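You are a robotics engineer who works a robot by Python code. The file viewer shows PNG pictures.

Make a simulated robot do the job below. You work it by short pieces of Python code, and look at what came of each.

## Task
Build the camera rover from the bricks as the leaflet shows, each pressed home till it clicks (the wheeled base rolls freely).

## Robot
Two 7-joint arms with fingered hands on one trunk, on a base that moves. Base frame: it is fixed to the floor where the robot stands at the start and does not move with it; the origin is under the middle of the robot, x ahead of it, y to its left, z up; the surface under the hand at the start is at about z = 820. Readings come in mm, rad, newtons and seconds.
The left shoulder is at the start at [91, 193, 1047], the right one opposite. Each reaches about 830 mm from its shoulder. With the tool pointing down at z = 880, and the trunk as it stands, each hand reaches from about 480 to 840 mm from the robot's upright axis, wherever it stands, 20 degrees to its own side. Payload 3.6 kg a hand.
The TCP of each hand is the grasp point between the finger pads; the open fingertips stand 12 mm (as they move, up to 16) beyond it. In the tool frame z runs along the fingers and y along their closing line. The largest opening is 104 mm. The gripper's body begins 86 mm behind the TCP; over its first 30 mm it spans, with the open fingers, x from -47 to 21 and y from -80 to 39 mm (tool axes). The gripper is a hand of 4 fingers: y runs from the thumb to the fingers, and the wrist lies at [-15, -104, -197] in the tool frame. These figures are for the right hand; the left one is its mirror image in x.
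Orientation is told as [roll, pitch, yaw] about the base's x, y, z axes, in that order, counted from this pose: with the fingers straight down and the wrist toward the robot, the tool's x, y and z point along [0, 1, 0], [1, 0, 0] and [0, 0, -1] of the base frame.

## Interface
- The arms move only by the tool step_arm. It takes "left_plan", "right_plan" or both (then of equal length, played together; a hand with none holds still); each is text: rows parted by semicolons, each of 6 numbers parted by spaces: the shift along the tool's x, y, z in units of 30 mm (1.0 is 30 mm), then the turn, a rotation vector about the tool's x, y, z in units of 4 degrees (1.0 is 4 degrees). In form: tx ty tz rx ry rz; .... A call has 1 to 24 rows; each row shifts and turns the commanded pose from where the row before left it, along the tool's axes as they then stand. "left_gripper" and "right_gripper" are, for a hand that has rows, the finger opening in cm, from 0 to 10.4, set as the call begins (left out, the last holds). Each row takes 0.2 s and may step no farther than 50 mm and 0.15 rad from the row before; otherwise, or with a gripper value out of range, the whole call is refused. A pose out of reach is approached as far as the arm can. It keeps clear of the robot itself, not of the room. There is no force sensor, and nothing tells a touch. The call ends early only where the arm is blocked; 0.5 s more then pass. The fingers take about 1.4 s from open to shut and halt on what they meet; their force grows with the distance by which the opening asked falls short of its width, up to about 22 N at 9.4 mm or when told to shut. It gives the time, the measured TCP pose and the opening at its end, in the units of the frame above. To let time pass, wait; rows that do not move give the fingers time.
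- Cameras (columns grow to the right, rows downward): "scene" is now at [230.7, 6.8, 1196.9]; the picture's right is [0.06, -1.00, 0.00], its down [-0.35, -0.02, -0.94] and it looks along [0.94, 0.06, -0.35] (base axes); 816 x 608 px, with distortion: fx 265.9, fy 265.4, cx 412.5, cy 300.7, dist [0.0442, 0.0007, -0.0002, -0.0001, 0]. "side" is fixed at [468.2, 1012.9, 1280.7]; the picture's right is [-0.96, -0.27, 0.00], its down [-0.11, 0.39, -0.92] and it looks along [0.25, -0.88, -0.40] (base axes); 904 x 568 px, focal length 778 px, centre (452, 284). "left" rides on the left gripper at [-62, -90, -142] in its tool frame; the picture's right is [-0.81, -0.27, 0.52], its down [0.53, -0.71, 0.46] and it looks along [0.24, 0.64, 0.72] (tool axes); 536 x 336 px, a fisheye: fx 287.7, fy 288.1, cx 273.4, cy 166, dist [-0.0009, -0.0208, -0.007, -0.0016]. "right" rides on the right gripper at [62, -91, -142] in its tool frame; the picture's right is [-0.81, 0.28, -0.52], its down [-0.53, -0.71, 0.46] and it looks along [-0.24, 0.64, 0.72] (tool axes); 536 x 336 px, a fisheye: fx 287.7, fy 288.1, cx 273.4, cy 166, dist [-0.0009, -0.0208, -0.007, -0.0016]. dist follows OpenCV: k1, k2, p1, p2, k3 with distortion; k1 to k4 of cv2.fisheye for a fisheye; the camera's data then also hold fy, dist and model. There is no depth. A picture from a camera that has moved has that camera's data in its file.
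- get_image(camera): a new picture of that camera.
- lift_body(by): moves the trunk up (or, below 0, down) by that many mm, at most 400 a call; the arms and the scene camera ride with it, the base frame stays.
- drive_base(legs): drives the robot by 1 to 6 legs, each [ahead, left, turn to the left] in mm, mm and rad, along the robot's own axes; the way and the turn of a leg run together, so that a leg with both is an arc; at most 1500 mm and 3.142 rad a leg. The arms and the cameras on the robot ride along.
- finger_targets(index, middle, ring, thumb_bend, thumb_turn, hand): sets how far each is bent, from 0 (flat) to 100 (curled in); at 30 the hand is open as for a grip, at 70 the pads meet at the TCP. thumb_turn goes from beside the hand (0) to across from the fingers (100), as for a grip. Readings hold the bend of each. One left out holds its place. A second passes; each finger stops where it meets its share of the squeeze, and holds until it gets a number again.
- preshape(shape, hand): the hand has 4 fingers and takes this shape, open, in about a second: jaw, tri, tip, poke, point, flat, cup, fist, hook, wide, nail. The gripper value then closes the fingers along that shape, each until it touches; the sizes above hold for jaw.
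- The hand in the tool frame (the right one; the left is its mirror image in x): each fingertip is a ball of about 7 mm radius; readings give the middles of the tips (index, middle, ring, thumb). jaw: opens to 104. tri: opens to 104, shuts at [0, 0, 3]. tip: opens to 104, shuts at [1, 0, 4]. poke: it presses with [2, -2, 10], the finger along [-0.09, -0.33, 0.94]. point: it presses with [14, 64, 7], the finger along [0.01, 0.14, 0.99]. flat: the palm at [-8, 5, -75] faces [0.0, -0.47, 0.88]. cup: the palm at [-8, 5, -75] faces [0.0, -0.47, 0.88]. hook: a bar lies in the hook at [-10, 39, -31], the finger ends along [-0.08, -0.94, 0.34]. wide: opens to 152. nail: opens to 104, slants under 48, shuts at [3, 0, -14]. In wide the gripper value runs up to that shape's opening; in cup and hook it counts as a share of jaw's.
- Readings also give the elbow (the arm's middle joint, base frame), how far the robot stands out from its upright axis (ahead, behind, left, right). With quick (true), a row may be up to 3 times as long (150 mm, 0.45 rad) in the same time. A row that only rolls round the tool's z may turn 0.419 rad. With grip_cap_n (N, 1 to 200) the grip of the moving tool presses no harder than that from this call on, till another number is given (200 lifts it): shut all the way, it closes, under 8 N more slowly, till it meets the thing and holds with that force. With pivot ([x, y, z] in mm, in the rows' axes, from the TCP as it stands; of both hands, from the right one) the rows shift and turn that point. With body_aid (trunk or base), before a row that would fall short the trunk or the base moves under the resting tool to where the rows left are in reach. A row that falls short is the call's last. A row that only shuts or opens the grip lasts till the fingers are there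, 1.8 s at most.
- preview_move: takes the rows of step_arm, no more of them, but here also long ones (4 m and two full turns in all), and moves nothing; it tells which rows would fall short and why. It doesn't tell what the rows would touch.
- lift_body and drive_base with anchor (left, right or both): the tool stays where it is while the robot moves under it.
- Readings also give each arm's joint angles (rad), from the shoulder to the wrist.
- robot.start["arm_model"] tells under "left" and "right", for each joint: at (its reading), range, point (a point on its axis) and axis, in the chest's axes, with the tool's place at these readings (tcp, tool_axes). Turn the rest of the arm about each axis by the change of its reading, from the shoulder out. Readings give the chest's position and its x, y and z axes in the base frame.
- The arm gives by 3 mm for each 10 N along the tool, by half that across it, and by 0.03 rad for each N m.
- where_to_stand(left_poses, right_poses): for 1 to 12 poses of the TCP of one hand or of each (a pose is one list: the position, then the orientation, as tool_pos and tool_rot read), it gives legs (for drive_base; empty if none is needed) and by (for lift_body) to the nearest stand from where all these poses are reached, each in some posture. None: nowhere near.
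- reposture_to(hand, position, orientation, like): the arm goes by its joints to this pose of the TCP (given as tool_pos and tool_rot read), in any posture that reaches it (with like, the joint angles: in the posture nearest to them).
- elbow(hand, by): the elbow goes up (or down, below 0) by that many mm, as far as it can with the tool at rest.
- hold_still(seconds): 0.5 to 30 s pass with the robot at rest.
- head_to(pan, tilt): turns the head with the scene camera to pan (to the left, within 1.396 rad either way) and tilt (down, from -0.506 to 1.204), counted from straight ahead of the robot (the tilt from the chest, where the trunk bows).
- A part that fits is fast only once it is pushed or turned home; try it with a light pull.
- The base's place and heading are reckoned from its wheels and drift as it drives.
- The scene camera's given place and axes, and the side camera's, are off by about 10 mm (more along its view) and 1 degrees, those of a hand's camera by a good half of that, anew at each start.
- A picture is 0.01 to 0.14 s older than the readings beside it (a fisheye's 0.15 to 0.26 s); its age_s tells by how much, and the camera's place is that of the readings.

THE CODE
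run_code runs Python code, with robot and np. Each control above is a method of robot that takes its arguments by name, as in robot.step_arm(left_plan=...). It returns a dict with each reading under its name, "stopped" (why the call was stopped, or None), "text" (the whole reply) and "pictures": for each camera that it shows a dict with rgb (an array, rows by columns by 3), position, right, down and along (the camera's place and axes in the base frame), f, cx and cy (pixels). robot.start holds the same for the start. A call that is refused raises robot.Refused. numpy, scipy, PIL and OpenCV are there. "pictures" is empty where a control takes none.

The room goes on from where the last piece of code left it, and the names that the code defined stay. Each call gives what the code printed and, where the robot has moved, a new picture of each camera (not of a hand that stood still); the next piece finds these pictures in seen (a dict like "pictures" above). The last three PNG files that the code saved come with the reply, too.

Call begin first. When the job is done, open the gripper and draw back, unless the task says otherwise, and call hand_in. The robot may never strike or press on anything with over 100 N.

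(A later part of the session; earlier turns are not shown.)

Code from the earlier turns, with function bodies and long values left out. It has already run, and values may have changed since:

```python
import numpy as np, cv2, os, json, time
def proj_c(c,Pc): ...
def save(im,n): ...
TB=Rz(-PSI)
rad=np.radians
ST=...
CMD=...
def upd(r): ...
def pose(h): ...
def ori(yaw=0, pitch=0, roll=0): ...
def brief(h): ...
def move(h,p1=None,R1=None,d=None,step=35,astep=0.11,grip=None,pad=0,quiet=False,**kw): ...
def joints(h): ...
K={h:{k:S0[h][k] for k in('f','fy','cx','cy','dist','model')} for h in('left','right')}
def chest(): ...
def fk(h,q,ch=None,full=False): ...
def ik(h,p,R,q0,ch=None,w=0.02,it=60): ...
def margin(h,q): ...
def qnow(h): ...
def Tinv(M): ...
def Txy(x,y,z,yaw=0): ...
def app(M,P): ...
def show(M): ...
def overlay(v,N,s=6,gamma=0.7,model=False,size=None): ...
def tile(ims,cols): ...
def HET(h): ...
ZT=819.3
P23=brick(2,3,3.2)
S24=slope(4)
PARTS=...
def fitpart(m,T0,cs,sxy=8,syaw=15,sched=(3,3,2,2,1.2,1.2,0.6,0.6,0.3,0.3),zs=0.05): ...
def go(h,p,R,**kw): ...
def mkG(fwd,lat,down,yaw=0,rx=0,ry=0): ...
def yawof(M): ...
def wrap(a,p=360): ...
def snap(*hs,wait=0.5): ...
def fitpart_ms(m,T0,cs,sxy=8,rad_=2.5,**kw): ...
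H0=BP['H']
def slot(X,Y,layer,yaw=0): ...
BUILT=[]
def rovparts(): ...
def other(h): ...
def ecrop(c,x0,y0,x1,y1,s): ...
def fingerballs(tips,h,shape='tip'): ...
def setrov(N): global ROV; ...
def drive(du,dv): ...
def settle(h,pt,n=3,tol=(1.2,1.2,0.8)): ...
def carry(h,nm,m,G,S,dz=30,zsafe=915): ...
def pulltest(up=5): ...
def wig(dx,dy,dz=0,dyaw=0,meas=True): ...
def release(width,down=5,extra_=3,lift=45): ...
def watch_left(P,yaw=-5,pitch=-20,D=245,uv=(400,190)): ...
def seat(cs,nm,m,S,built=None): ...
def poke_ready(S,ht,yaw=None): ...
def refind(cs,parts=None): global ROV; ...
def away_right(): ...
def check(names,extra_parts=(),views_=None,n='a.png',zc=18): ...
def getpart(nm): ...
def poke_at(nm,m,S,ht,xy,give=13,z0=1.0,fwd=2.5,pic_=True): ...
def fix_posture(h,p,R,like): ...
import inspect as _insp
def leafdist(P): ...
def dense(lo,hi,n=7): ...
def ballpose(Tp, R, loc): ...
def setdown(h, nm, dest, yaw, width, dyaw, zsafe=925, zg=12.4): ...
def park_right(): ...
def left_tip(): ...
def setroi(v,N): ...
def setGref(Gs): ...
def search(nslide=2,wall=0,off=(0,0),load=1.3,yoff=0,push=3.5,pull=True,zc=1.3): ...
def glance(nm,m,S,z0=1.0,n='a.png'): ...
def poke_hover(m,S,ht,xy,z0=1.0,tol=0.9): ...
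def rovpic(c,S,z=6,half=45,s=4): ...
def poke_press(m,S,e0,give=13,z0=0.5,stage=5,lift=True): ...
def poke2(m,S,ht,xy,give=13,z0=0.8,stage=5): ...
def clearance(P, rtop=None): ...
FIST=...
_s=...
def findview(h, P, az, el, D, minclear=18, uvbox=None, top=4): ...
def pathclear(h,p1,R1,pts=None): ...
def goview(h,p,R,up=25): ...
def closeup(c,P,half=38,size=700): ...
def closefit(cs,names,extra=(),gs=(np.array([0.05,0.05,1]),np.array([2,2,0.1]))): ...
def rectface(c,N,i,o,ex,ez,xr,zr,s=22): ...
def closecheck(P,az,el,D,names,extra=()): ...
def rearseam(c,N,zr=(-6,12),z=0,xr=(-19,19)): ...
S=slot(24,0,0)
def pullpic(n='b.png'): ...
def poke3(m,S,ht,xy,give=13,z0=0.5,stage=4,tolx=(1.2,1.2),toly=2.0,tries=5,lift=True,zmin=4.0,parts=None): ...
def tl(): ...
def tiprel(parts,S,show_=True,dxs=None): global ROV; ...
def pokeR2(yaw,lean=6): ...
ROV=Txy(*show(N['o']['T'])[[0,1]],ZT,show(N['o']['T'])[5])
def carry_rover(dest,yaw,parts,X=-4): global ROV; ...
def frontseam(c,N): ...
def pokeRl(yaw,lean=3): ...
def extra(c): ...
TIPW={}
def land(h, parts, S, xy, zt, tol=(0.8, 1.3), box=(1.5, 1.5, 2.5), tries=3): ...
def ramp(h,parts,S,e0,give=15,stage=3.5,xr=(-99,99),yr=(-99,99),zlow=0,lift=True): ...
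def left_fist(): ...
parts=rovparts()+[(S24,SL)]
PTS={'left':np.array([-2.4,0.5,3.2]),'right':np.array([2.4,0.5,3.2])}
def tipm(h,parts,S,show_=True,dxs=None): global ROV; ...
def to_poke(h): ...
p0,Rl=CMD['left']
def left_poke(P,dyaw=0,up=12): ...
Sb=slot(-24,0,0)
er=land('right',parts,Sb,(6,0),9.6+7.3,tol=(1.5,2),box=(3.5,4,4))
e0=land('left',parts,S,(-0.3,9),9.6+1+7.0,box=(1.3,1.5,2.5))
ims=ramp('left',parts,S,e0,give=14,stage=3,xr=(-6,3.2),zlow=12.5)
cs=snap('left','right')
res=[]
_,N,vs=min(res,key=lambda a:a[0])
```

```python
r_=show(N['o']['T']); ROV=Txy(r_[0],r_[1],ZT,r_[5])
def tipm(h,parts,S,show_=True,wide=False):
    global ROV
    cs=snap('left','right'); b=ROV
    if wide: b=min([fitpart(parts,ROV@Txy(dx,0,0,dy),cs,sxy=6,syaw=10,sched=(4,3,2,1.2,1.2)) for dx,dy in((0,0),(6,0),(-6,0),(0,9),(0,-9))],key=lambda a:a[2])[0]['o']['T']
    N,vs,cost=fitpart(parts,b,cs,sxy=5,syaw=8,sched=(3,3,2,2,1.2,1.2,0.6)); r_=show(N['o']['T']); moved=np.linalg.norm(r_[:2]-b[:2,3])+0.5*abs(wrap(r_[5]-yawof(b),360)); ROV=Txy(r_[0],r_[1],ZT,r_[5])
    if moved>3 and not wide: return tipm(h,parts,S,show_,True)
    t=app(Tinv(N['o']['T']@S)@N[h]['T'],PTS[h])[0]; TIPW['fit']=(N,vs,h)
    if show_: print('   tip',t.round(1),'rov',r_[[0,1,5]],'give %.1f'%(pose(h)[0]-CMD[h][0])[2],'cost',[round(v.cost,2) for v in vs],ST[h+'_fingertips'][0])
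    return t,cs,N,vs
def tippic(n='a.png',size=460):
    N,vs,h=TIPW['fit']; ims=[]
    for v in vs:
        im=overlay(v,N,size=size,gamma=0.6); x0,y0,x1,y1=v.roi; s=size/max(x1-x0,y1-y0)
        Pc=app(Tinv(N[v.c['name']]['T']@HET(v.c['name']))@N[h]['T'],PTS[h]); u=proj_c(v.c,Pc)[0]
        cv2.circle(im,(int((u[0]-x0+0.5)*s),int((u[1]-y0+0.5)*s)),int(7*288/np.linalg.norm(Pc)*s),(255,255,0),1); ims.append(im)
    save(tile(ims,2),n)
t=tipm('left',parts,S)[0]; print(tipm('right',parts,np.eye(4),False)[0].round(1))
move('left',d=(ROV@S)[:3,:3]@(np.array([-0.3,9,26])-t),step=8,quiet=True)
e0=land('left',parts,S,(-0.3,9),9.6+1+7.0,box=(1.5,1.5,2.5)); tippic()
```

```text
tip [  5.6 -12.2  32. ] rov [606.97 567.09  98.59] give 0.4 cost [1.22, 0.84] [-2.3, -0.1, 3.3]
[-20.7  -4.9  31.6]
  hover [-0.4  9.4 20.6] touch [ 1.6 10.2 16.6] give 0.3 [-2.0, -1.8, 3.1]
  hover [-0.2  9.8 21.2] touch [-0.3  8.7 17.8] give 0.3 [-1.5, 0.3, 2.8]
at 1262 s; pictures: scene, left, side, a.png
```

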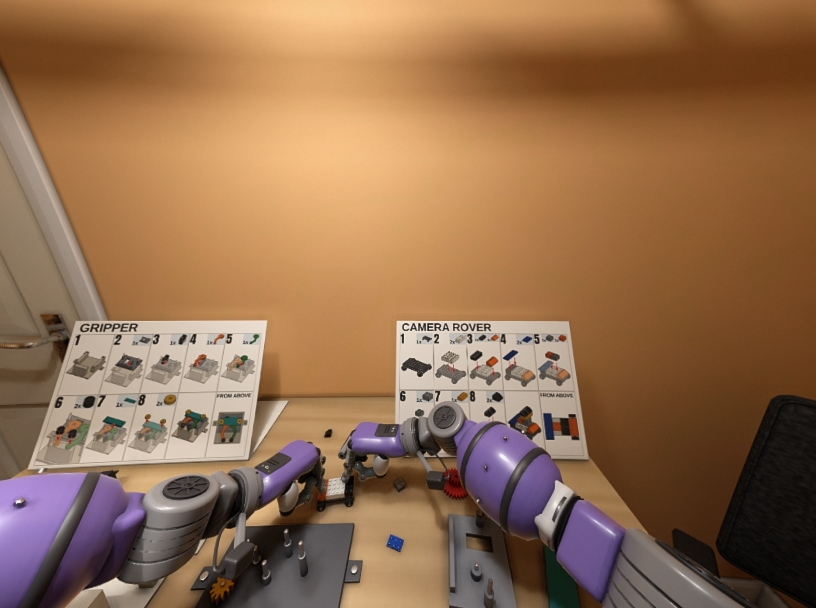

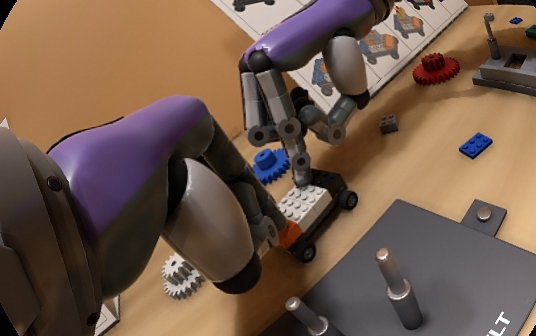

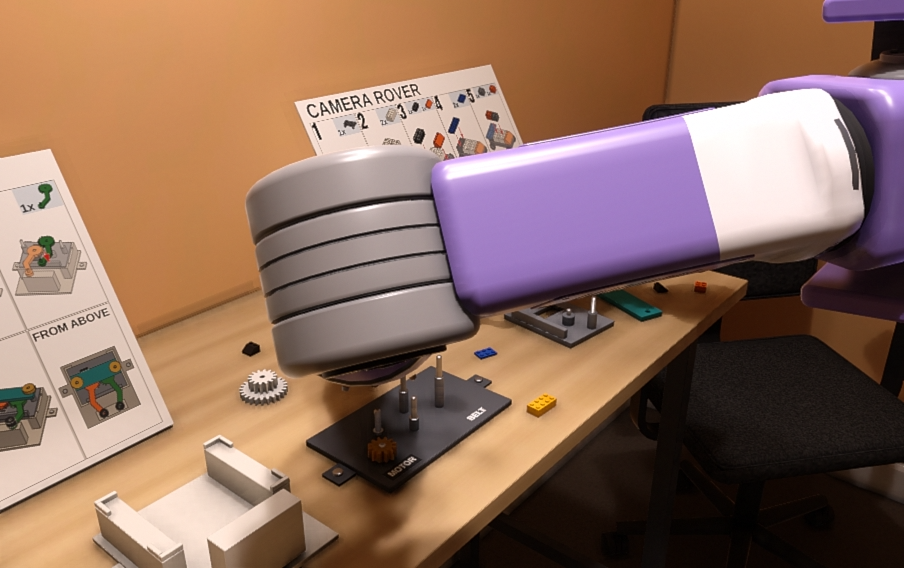

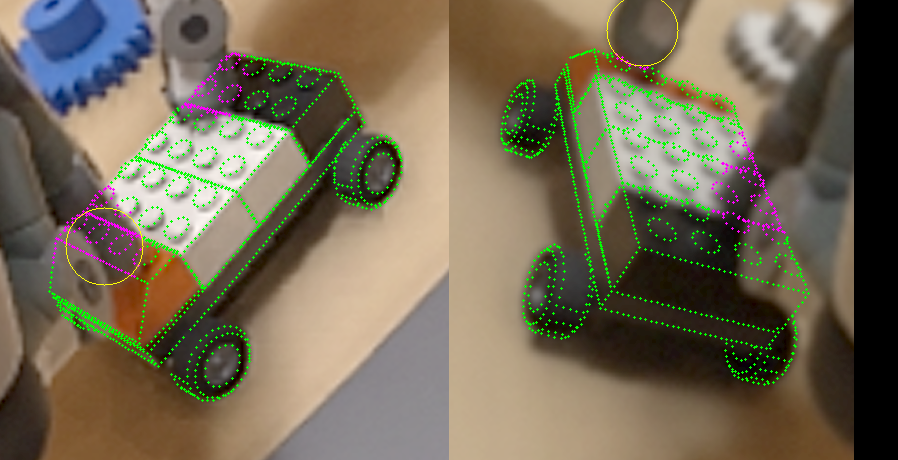

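```python
ims=ramp('left',parts,S,e0,give=14.5,stage=3,xr=(-6,3.2),zlow=12.5); brief('right'); tippic()
```

```text
~10 N tip [-0.2  8.7 17.2] rov [606.9  566.49  98.65] cost 1.26 [-1.5, 0.3, 2.8]
   ~18 N tip [ 0.3  9.8 17. ] rov [606.7  565.72  98.6 ] cost 1.24 [-2.3, 0.9, 3.4]
   ~29 N tip [ 1.2 11.4 16.7] rov [607.47 565.15  98.6 ] cost 1.28 [-2.0, 3.6, 4.2]
   ~37 N tip [ 1.4 12.  16.4] rov [607.11 563.84  98.53] cost 1.25 [-2.0, 3.6, 4.2]
   ~46 N tip [ 2.1 12.5 15.6] rov [607.89 562.85  98.35] cost 1.29 [-1.7, 4.0, 3.3]
right [616.2 545.8 852.7] [  5.6 -29.6  78.7] err [-2.5  4.6  3. ] [ 0.29 -0.09  0.05] open 0.0 stop None t 1274.2
at 1274 s; pictures: scene, side, a.png
```

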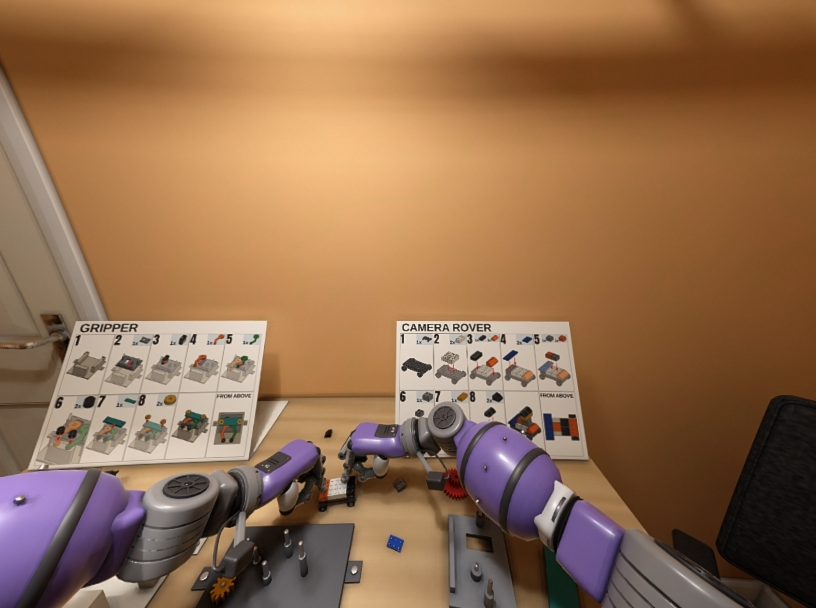

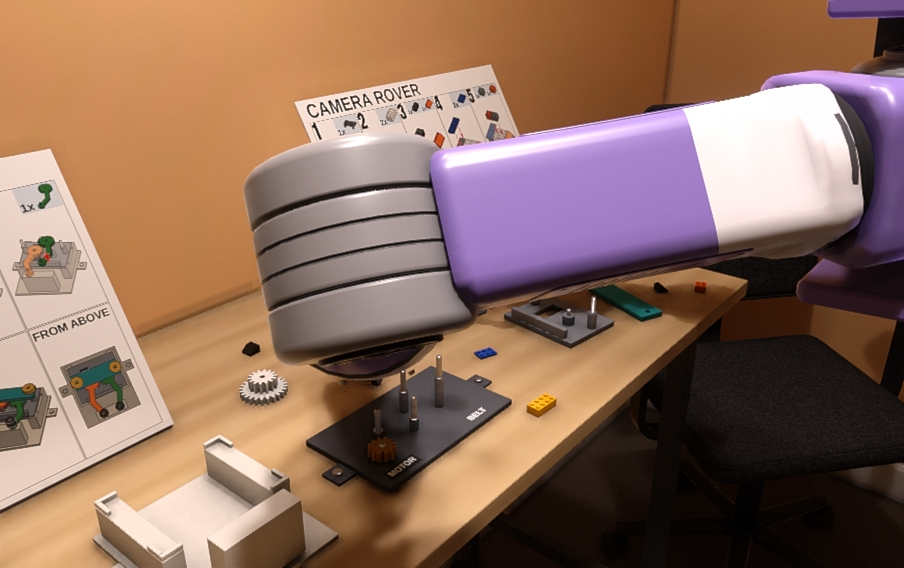

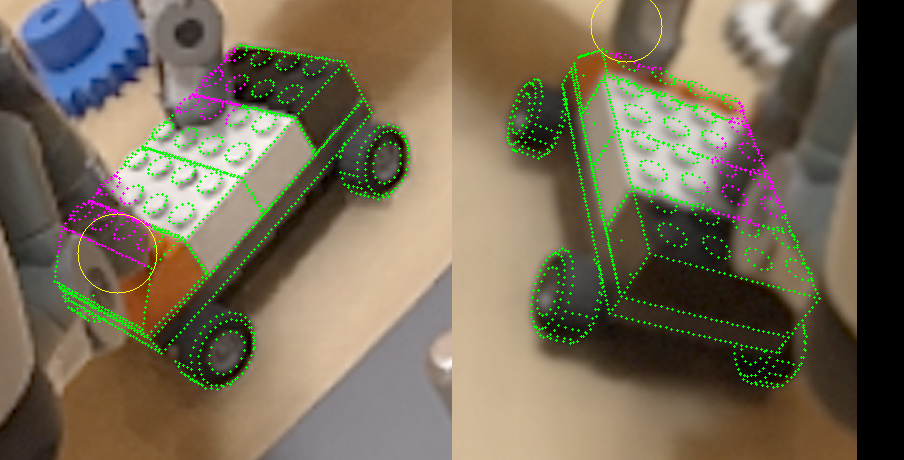

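```python
parts=rovparts()+[(S24,S@Txy(0,0,0.3))]
move('left',d=[0,0,3],quiet=True); t=tipm('left',parts,S)[0]
e0=land('left',parts,S,(-1.0,-8),9.6+0.3+7.0,box=(1.3,1.3,2.5))
ims=ramp('left',parts,S,e0,give=13.5,stage=4.5,xr=(-6,2.8),zlow=12.5); tippic()
```

```text
tip [ 2.   9.6 23. ] rov [607.26 563.3   99.  ] give -2.3 cost [1.22, 0.82] [-3.9, 0.1, 2.6]
  hover [-1.1 -7.9 20.2] touch [-1.7 -8.3 18. ] give 1.4 [-1.8, 0.4, 2.9]
   ~23 N tip [-1.5 -8.2 17.4] rov [607.36 563.09  99.07] cost 1.28 [-1.8, 0.4, 2.9]
   ~36 N tip [-1.  -7.7 17.3] rov [607.28 562.43  98.86] cost 1.26 [-1.8, 0.4, 2.9]
   ~42 N tip [-1.  -7.7 16.4] rov [607.22 562.42  98.76] cost 1.3 [-1.8, 0.4, 2.9]
at 1288 s; pictures: scene, left, side, a.png
```

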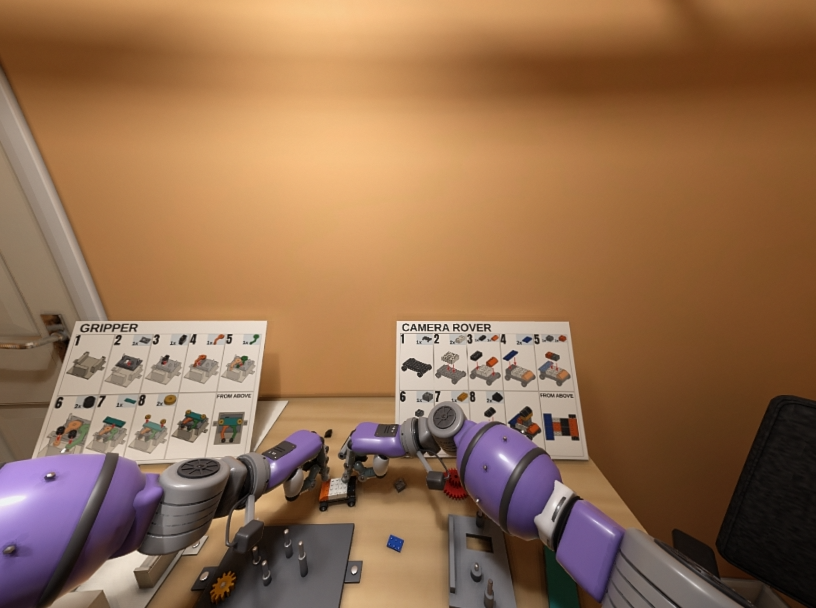

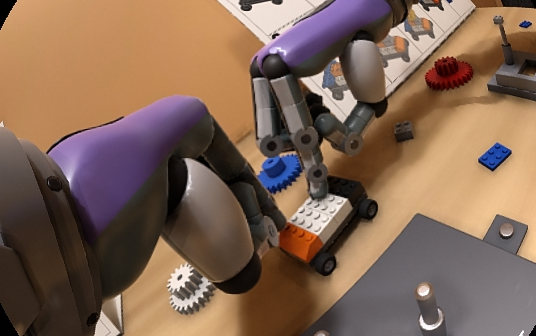

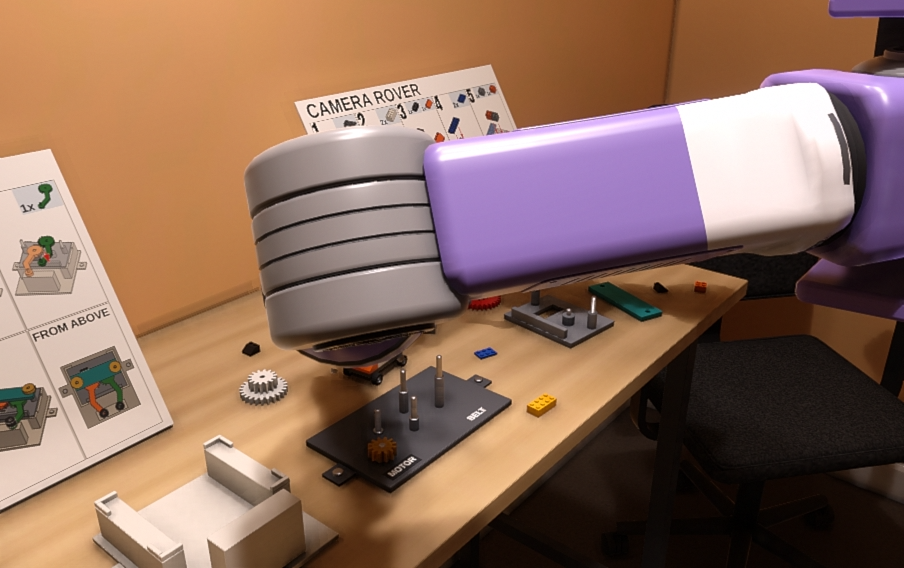

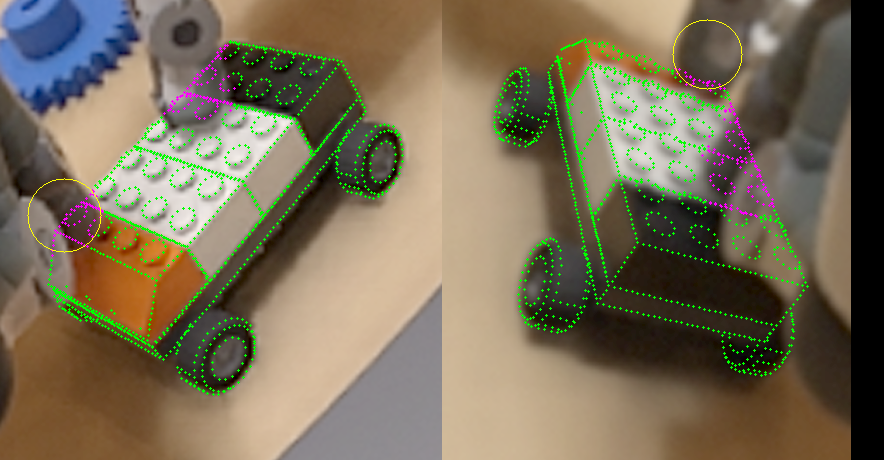

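```python
move('left',d=[0,15,25],step=8,quiet=True); move('right',d=[0,0,6],step=1.5,quiet=True); move('right',d=[0,0,40],step=8,quiet=True)
go('right',[570,400,960],ori(55,-20),quiet=True); park_right(); left_fist()
watch_left(ROV[:3,3]+[0,0,20]); cs=snap('left'); refind(cs,parts)
P=app(ROV,[28,3,H0])[0]
c,N,vs=closecheck(P,-52,38,150,['oslope','white1','white2'],[('oslope',S24,S)])
save(tile([frontseam(c,N),closeup(c,app(ROV,[15,0,H0])[0],35,640)],2),'a.png')
```

```text
rover [607.32 561.87  98.55] [0.99, 0.98, 0.98, 1.25, 1.1]
oslope [ 0.02 -0.01 -0.09  0.13  0.83  0.01] sd [0.05 0.04 0.07 0.17 0.41 0.1 ]
white1 [-0.04  0.06  0.13 -0.12  1.39 -0.03] sd [0.05 0.04 0.06 0.15 0.28 0.09]
white2 [-0.01  0.01  0.02  0.04  0.21 -0.01] sd [0.05 0.04 0.05 0.15 0.3  0.1 ]
at 1304 s; pictures: scene, right, left, side, a.png
```

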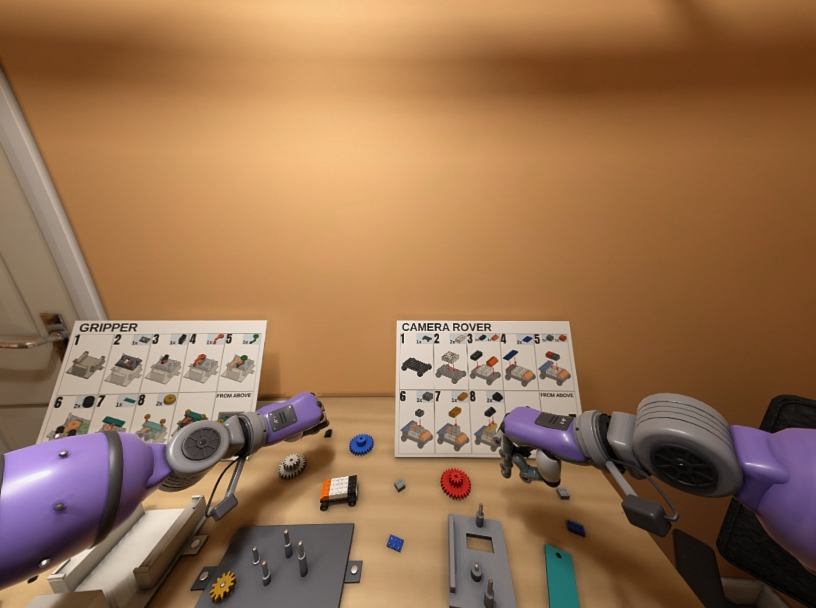

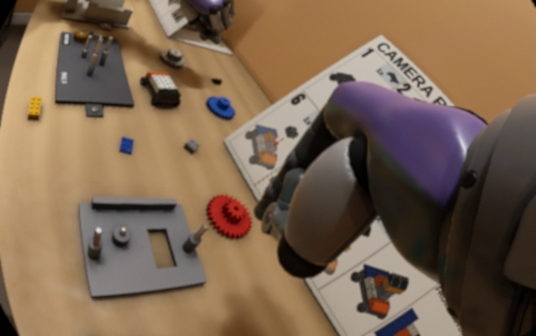

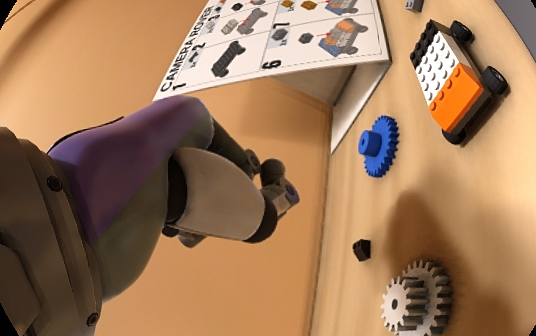

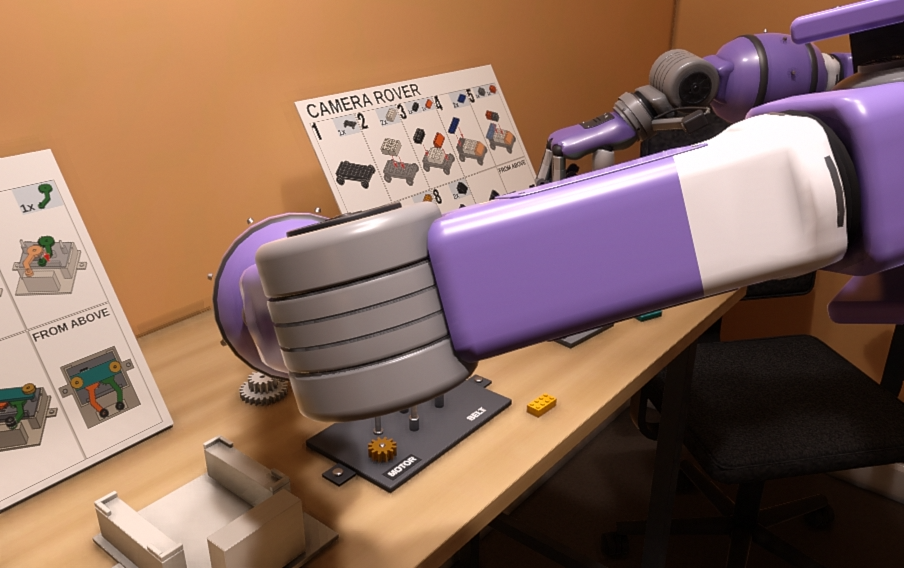

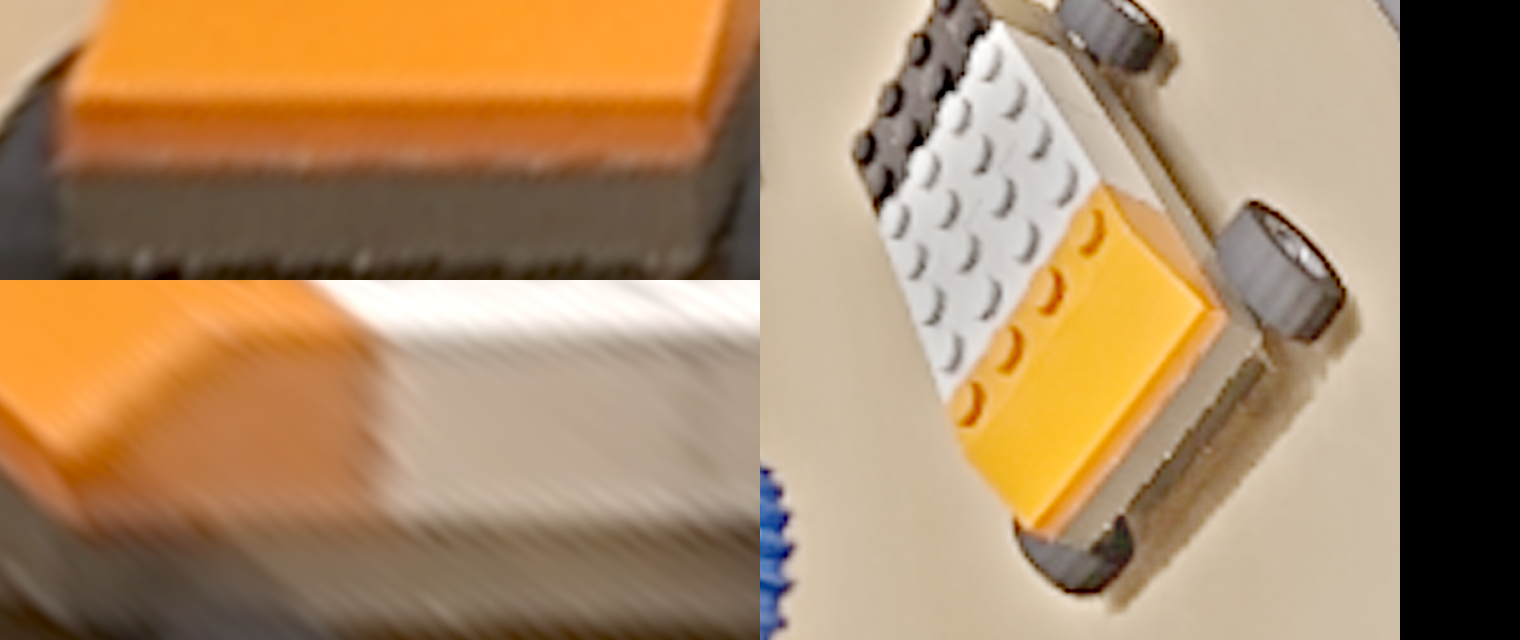

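```python
BUILT.append(('oslope',S24,S)); setrov(N)
move('left',d=[0,0,30],quiet=True); go('left',[630,600,950],ori(-5,-10),quiet=True,astep=0.09)
ims=carry_rover((613,556),76,rovparts(),X=-4)
watch_left(ROV[:3,3]+[0,0,20]); cs=snap('left'); refind(cs)
go('right',[550,160,940],ori(-10,0),quiet=True,astep=0.1)
upd(robot.preshape(shape='tip',hand='right')); upd(robot.preshape(shape='nail',hand='right'))
go('right',[560,149,880],ori(-21),grip=26,pad=3); print(ST['right_fingertips'],ST['right_opening']); joints('right')
cs=snap('right'); m,Tp=PARTS['blue2']; N,vs,cost=fitpart_ms(m,Tp,cs); print(show(N['o']['T']),cost); PARTS['blue2']=(m,N['o']['T'].copy())
save(tile([overlay(vs[0],N,size=400),ecrop(cs[0],180,140,340,300,4)],2),'a.png')
```

```text
rover [607.45 561.88 819.3    0.     0.    98.58] 1.09
at [ 0.2  0.7 -0.7]
left [608.6 557.3 869.3] [0.2 0.1 8.4] err [-1.7 -3.5 -1.5] [ 0.22  0.09 -0.09] open 26.8 stop None t 1322.3
[-0.1, 19.0, 3.8] [-0.2, -21.9, 2.8]
left [610.9 548.2 847.1] [  0.2  -0.1 -14.1] err [-1.1 -4.  -2.1] [ 0.14 -0.15 -0.09] open 26.8 stop None t 1328.1
rover [611.36 552.05  76.51] [1.03, 1.03, 1.12, 1.03, 1.12]
right [557.3 151.3 877.8] [  0.3   0.1 -20.7] err [-2.7  2.3 -2.2] [ 0.34 -0.07  0.32] open 35.8 stop None t 1342.4
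[[2.3, 22.4, -13.5], [-9.4, -4.0, -47.2], [-25.2, -7.3, -55.5], [1.3, -26.5, -15.6]] 35.8
right [ 1.47   1.105 -1.199  2.032  0.653 -1.347  1.326] elbow [ 248.  -30. 1091.]
[561.45 145.61 819.29  -0.    -0.   -21.06] 0.5939215421676636
at 1343 s; pictures: scene, right, left, side, a.png
```

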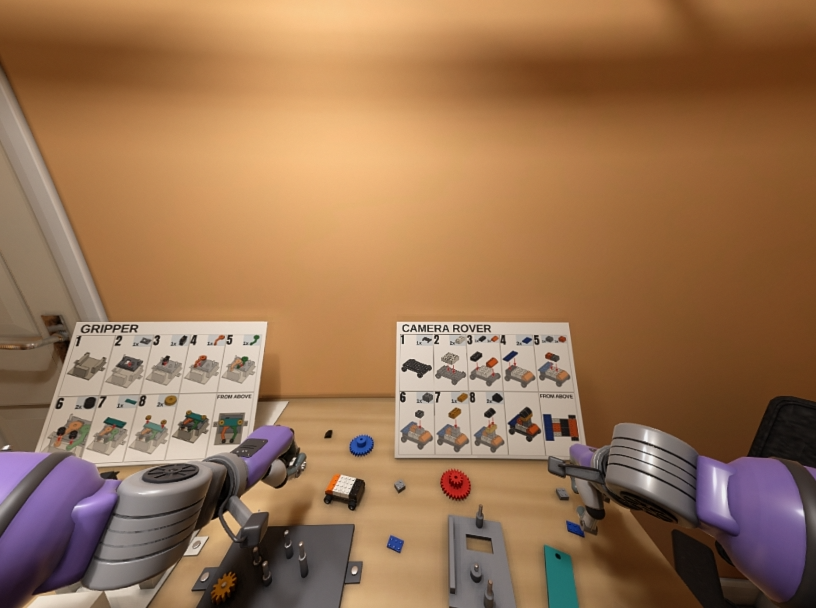

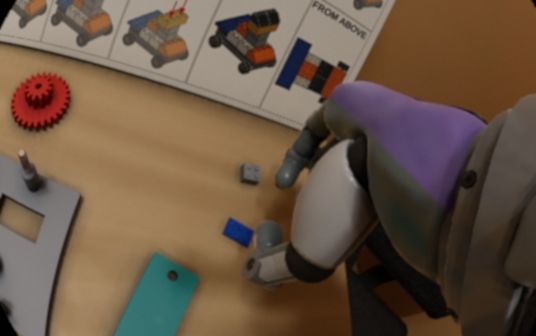

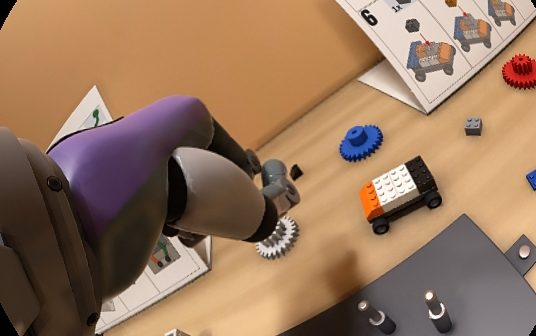

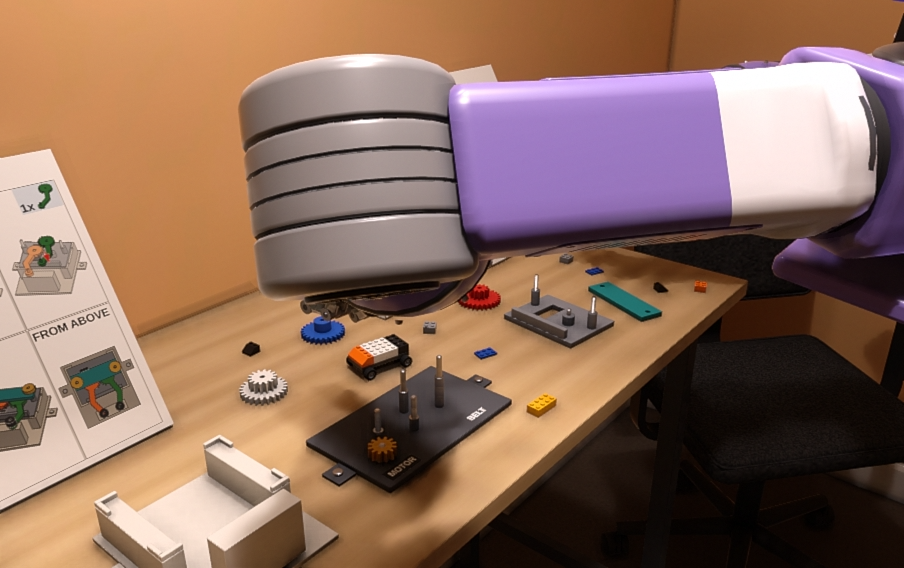

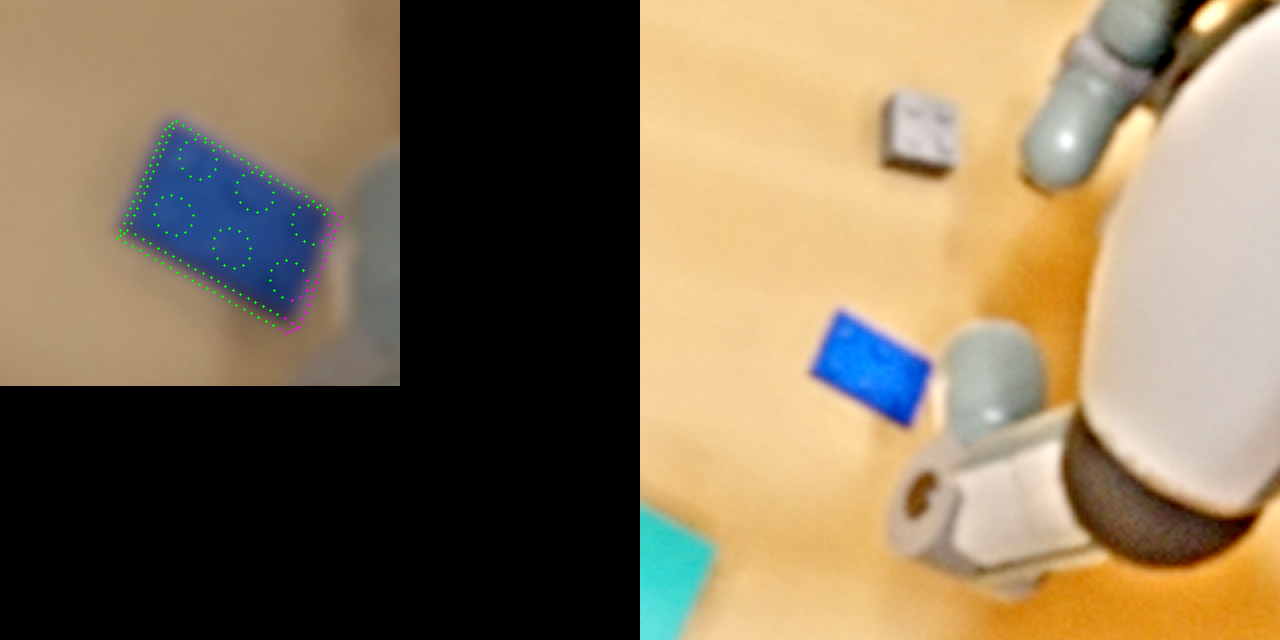

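```python
h='right'; m,Tp=PARTS['blue2']; R=ori(yawof(Tp)); print(ST['right_opening'],ST['right_fingertips'])
move(h,grip=26,pad=5,quiet=True,grip_cap_n=12); print(ST['right_opening'],ST['right_fingertips'])
def nailpt(Tp,R,lat,z): return Tp[:3,3]*[1,1,0]+[0,0,z]-R@[2.2+lat,-0.5,0]
e=pose(h)[0]-CMD[h][0]; e[2]=0
go(h,nailpt(Tp,R,6,ZT+14)-e,R,step=15); cs=snap(h); N,vs,cost=fitpart_ms(m,Tp,cs); print(show(N['o']['T']),cost,(N[h]['T'][:3,3]-pose(h)[0]).round(1))
save(tile([overlay(vs[0],N,size=400),ecrop(cs[0],180,140,340,300,4)],2),'a.png'); print(ST['right_opening'],ST['right_fingertips'])
```

```text
26.8 [[2.4, 19.3, -14.2], [-8.9, -3.7, -47.5], [-25.0, -7.3, -56.7], [2.5, -22.3, -15.3]]
26.8 [[1.6, 20.3, -13.8], [-9.3, -3.1, -47.2], [-24.3, -6.9, -55.6], [1.6, -21.0, -15.2]]
right [558.  139.6 830.8] [  0.2   0.2 -21.2] err [-3.6  4.  -2.5] [ 0.22  0.1  -0.14] open 26.8 stop None t 1345.7
[561.03 146.92 819.28   0.     0.   -21.07] 0.787520170211792 [0.  0.  1.8]
26.8 [[1.6, 20.3, -13.8], [-9.3, -3.1, -47.2], [-24.3, -6.9, -55.6], [1.6, -21.0, -15.2]]
at 1346 s; pictures: scene, right, side, a.png
```

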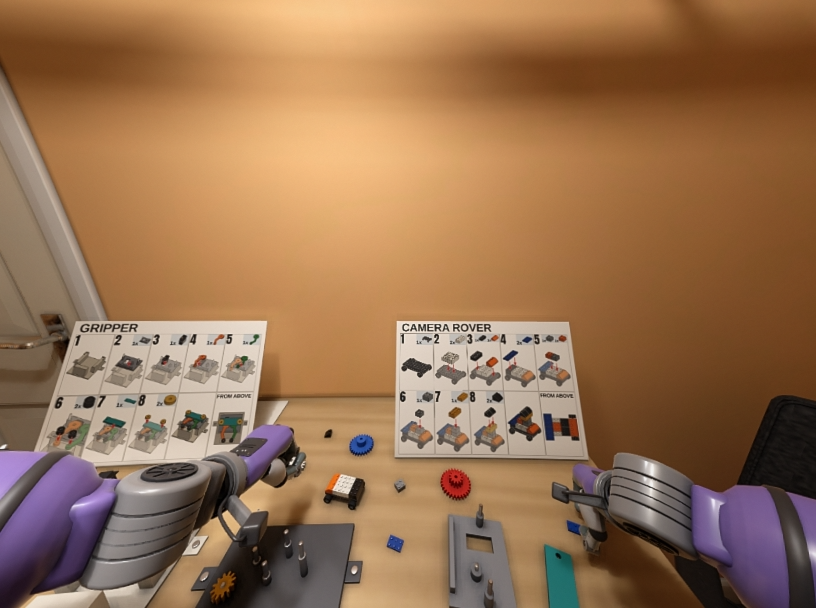

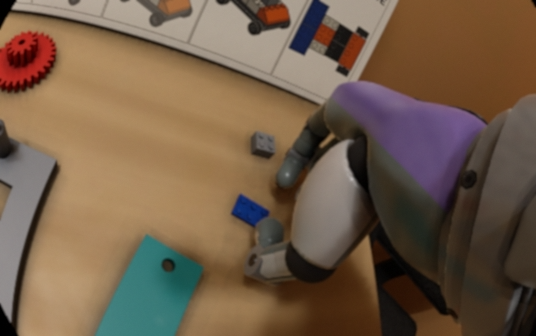

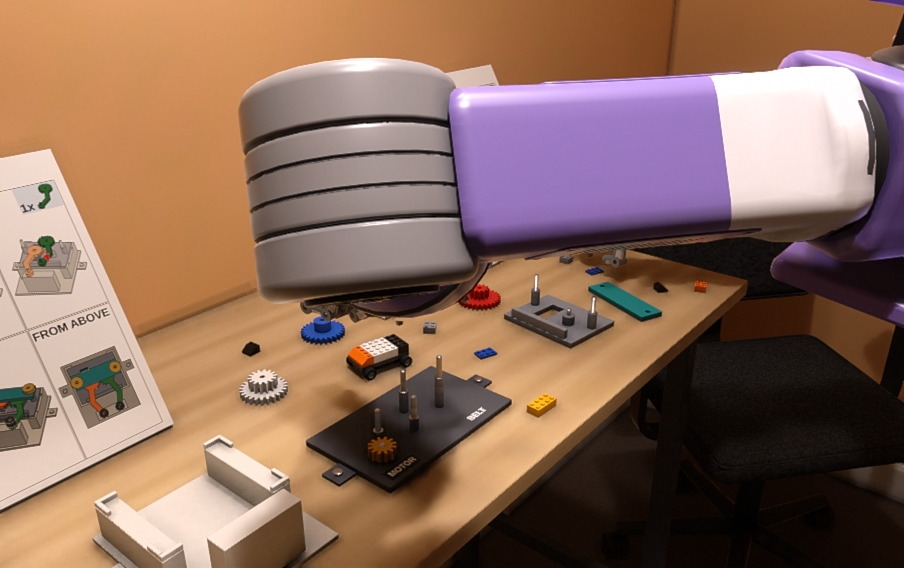

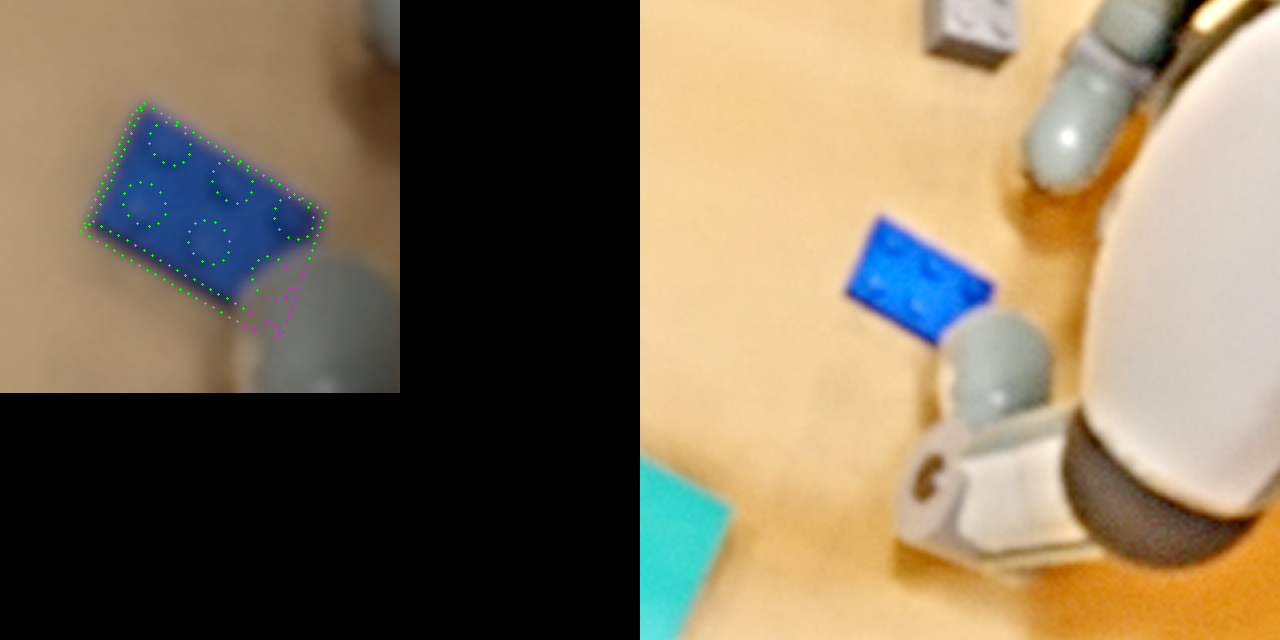

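```python
Tp=N['o']['T'].copy(); Tp[:2,3]=[561.2,146.4]; PARTS['blue2']=(m,Tp)
def nail_down(h,pt,R):
    e=pose(h)[0]-CMD[h][0]; move(h,pt+[0,0,5]-e,R,step=6,pad=1,quiet=True); settle(h,pt+[0,0,5],tol=(0.9,0.9,1.5)); e0=(pose(h)[0]-CMD[h][0])[2]; log=[]
    for k in range(6):
        move(h,d=[0,0,-2],step=2,quiet=True); upd(robot.hold_still(seconds=0.5)); g=(pose(h)[0]-CMD[h][0])[2]-e0; log.append((round(float(pose(h)[0][2]-ZT),1),round(float(g),1)))
        if g>1.6 and pose(h)[0][2]<pt[2]+2.5: break
    print(log,'xy err',(pose(h)[0]-pt)[:2].round(1),ST[h+'_fingertips'][0],ST[h+'_fingertips'][3])
nail_down(h,nailpt(Tp,R,6,ZT-6.5),R); c0=snap(h,wait=0)
move(h,grip=0,pad=6,grip_cap_n=5,quiet=True); c1=snap(h); print(ST['right_opening'],ST['right_fingertips'])
move(h,d=[0,0,24],step=8,pad=1); c2=snap(h); print(ST['right_opening'],ST['right_fingertips'])
save(tile([ecrop(c[0],215,160,335,280,3.5) for c in(c0,c1,c2)],3),'a.png')
```

```text
[(-1.8, 0.9), (-5.1, -0.4), (-6.3, 0.4), (-7.4, 1.3), (-6.7, 4.0)] xy err [ 2.5 -0.5] [2.1, 19.6, -13.6] [1.6, -21.0, -15.2]
12.2 [[2.3, 13.4, -14.1], [-9.3, -1.5, -56.7], [-24.2, -5.3, -64.5], [3.2, -13.9, -14.5]]
right [560.5 138.9 832.9] [  0.2   0.1 -21.2] err [-0.7  5.  -1.5] [ 0.23 -0.03 -0.14] open 11.1 stop None t 1357.1
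11.1 [[2.2, 12.0, -14.3], [-9.3, -1.5, -56.7], [-24.2, -5.3, -64.5], [3.2, -13.9, -14.5]]
at 1358 s; pictures: scene, right, side, a.png
```

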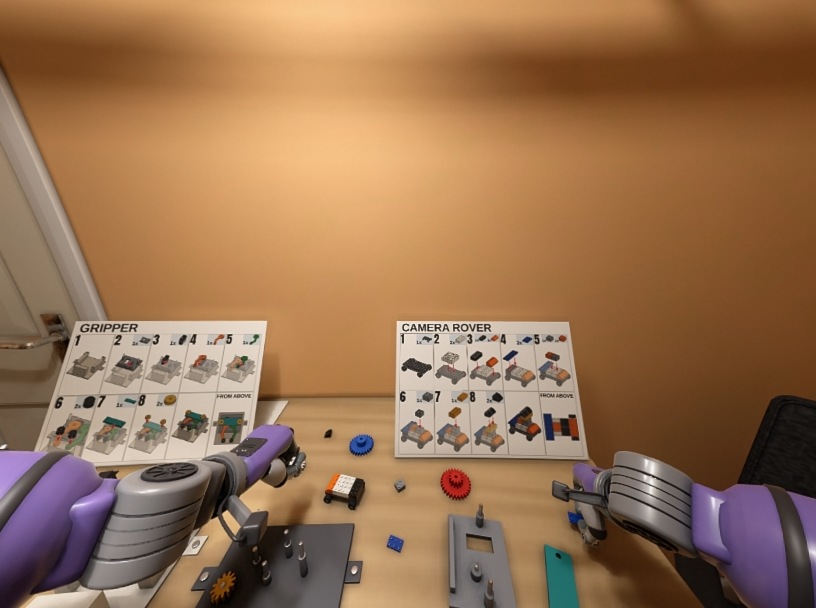

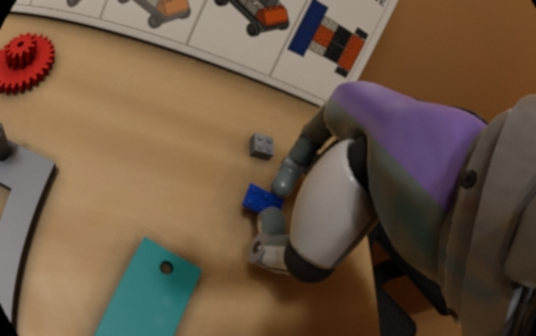

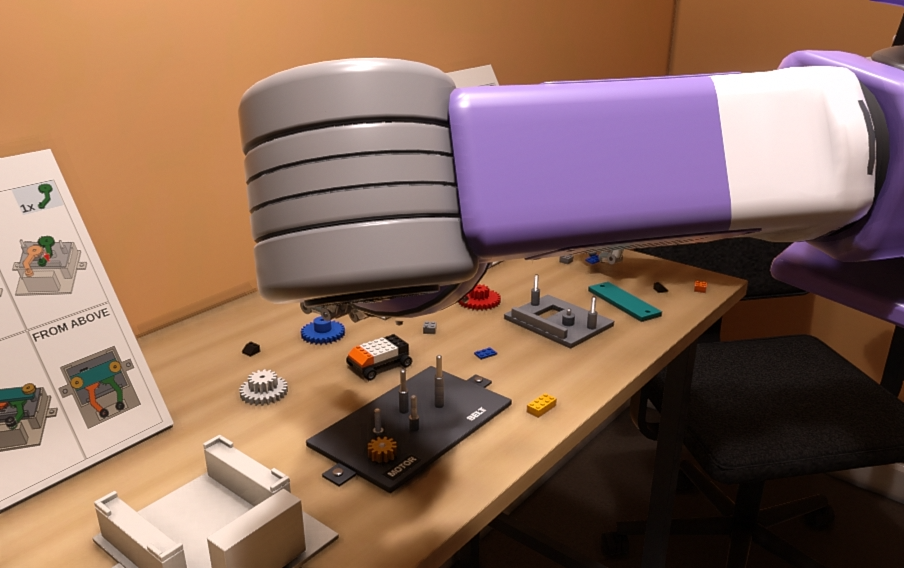

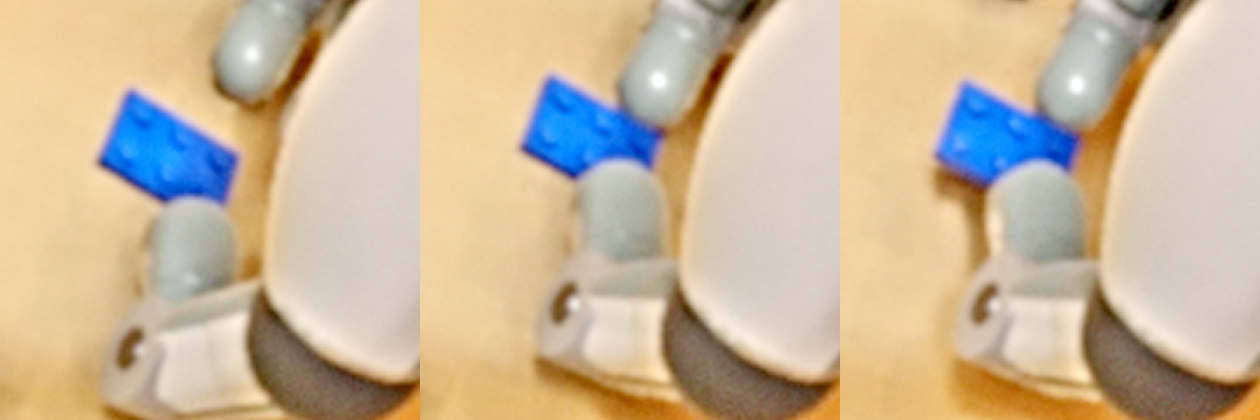

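```python
S=slot(-24,-12,1); G=mkG(-0.5,8.2,-6.8,0)
carry('right','blue2',P23,G,S,dz=28); print(ST['right_opening']); brief('right')
from scipy.spatial import cKDTree
def armpts(h,p=None,R=None):
    if p is None: p,R=pose(h)
    pts=np.vstack([FIST[h],dense([-10,-50,-40],[10,50,-6],4)]); w=p+R@[15 if h=='left' else -15,-104,-197]; el=TB@np.array(ST[h+'_elbow'])
    return np.vstack([p+pts@R.T]+[q+60*_s for q in np.linspace(w,el,6)[1:]])
def findview(h,P,az,el,D,minclear=18,uvbox=None,top=4,avoid=None,minarm=25):
    d=np.array([np.cos(rad(az))*np.cos(rad(el)),np.sin(rad(az))*np.cos(rad(el)),-np.sin(rad(el))]); C=np.array(P)-D*d; Hc=HET(h); out=[]
    uvbox=uvbox or ((365,60,470,275) if h=='left' else (66,60,170,275)); sg=1 if h=='left' else -1
    tree=cKDTree(armpts(other(h)) if avoid is None else avoid)
    for yaw in np.arange(-78,91,8)*sg:
        for pitch in np.arange(-40,21,6):
            for roll in np.arange(-32,66,6)*sg:
                R=ori(yaw,pitch,roll); dc=(R@Hc[:3,:3]).T@d
                if dc[2]<0.5: continue
                u=proj_c(K[h],dc[None])[0]
                if not(uvbox[0]<u[0]<uvbox[2] and uvbox[1]<u[1]<uvbox[3]): continue
                p=C-R@Hc[:3,3]; B=p+FIST[h]@R.T; da=tree.query(B)[0].min()
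                if da<minarm: continue
                cl=clearance(B)
                if cl<minclear: continue
                out.append((min(cl,da-minarm+minclear),yaw,pitch,roll,p,u,da))
    res=[]; q0=qnow(h); ch=chest()
    for o in sorted(out,key=lambda o:-min(o[0],35)+0.1*abs(o[3])+0.05*abs(o[1]))[:40]:
        R=ori(*o[1:4]); q,e=ik(h,o[4],R,q0,ch)
        if e>1e-3: continue
        pts=fk(h,q,ch,True)[2]; w=o[4]+R@[15*sg,-104,-197]; fa=np.linspace(pts[3],w,8); c2=min(clearance(fa)-60,tree.query(fa)[0].min()-65)
        if c2<10: continue
        res.append((min(margin(h,q),0.4)*50+min(o[0],35),o,q,c2))
    res.sort(key=lambda a:-a[0])
    return [(r[1][4],ori(*r[1][1:4]),dict(clear=round(r[1][0]),hand=round(r[1][6]),ypr=tuple(int(x) for x in r[1][1:4]),uv=r[1][5].round().tolist(),mg=round(float(margin(h,r[2])),2),arm=round(r[3]),p=r[1][4].round().tolist())) for r in res[:top]]
Tt=ROV@S@Tinv(G); av=np.vstack([armpts('right'),armpts('right',Tt[:3,3],Tt[:3,:3])]); P=app(ROV@S,[0,0,0])[0]
for az,el,D in[(-14,40,160),(-14,40,180),(-14,35,190),(-25,40,170),(-25,40,190),(-35,40,180),(-14,45,170),(0,40,170)]:
    r=findview('left',P,az,el,D,avoid=av); print(az,el,D,r[0][2] if r else None)
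```

```text
right [ 1.691  0.124 -1.272  1.033  1.473 -1.023 -0.581] elbow [ 401.  222. 1068.]
11.0
right [622.6 529.  866.8] [-0.1 -0.3 76.4] err [-2.9  4.5  0.3] [ 0.31 -0.19 -0.08] open 11.0 stop None t 1365.1
-14 40 160 None
-14 40 180 None
-14 35 190 None
-25 40 170 None
-25 40 190 {'clear': 20, 'hand': 38, 'ypr': (-6, -28, 4), 'uv': [465.0, 166.0], 'mg': 0.46, 'arm': 71, 'p': [640.0, 645.0, 887.0]}
-35 40 180 {'clear': 19, 'hand': 26, 'ypr': (-14, -34, -2), 'uv': [465.0, 208.0], 'mg': 0.61, 'arm': 54, 'p': [673.0, 623.0, 891.0]}
-14 45 170 None
0 40 170 None
at 1365 s; pictures: scene, right, side
```

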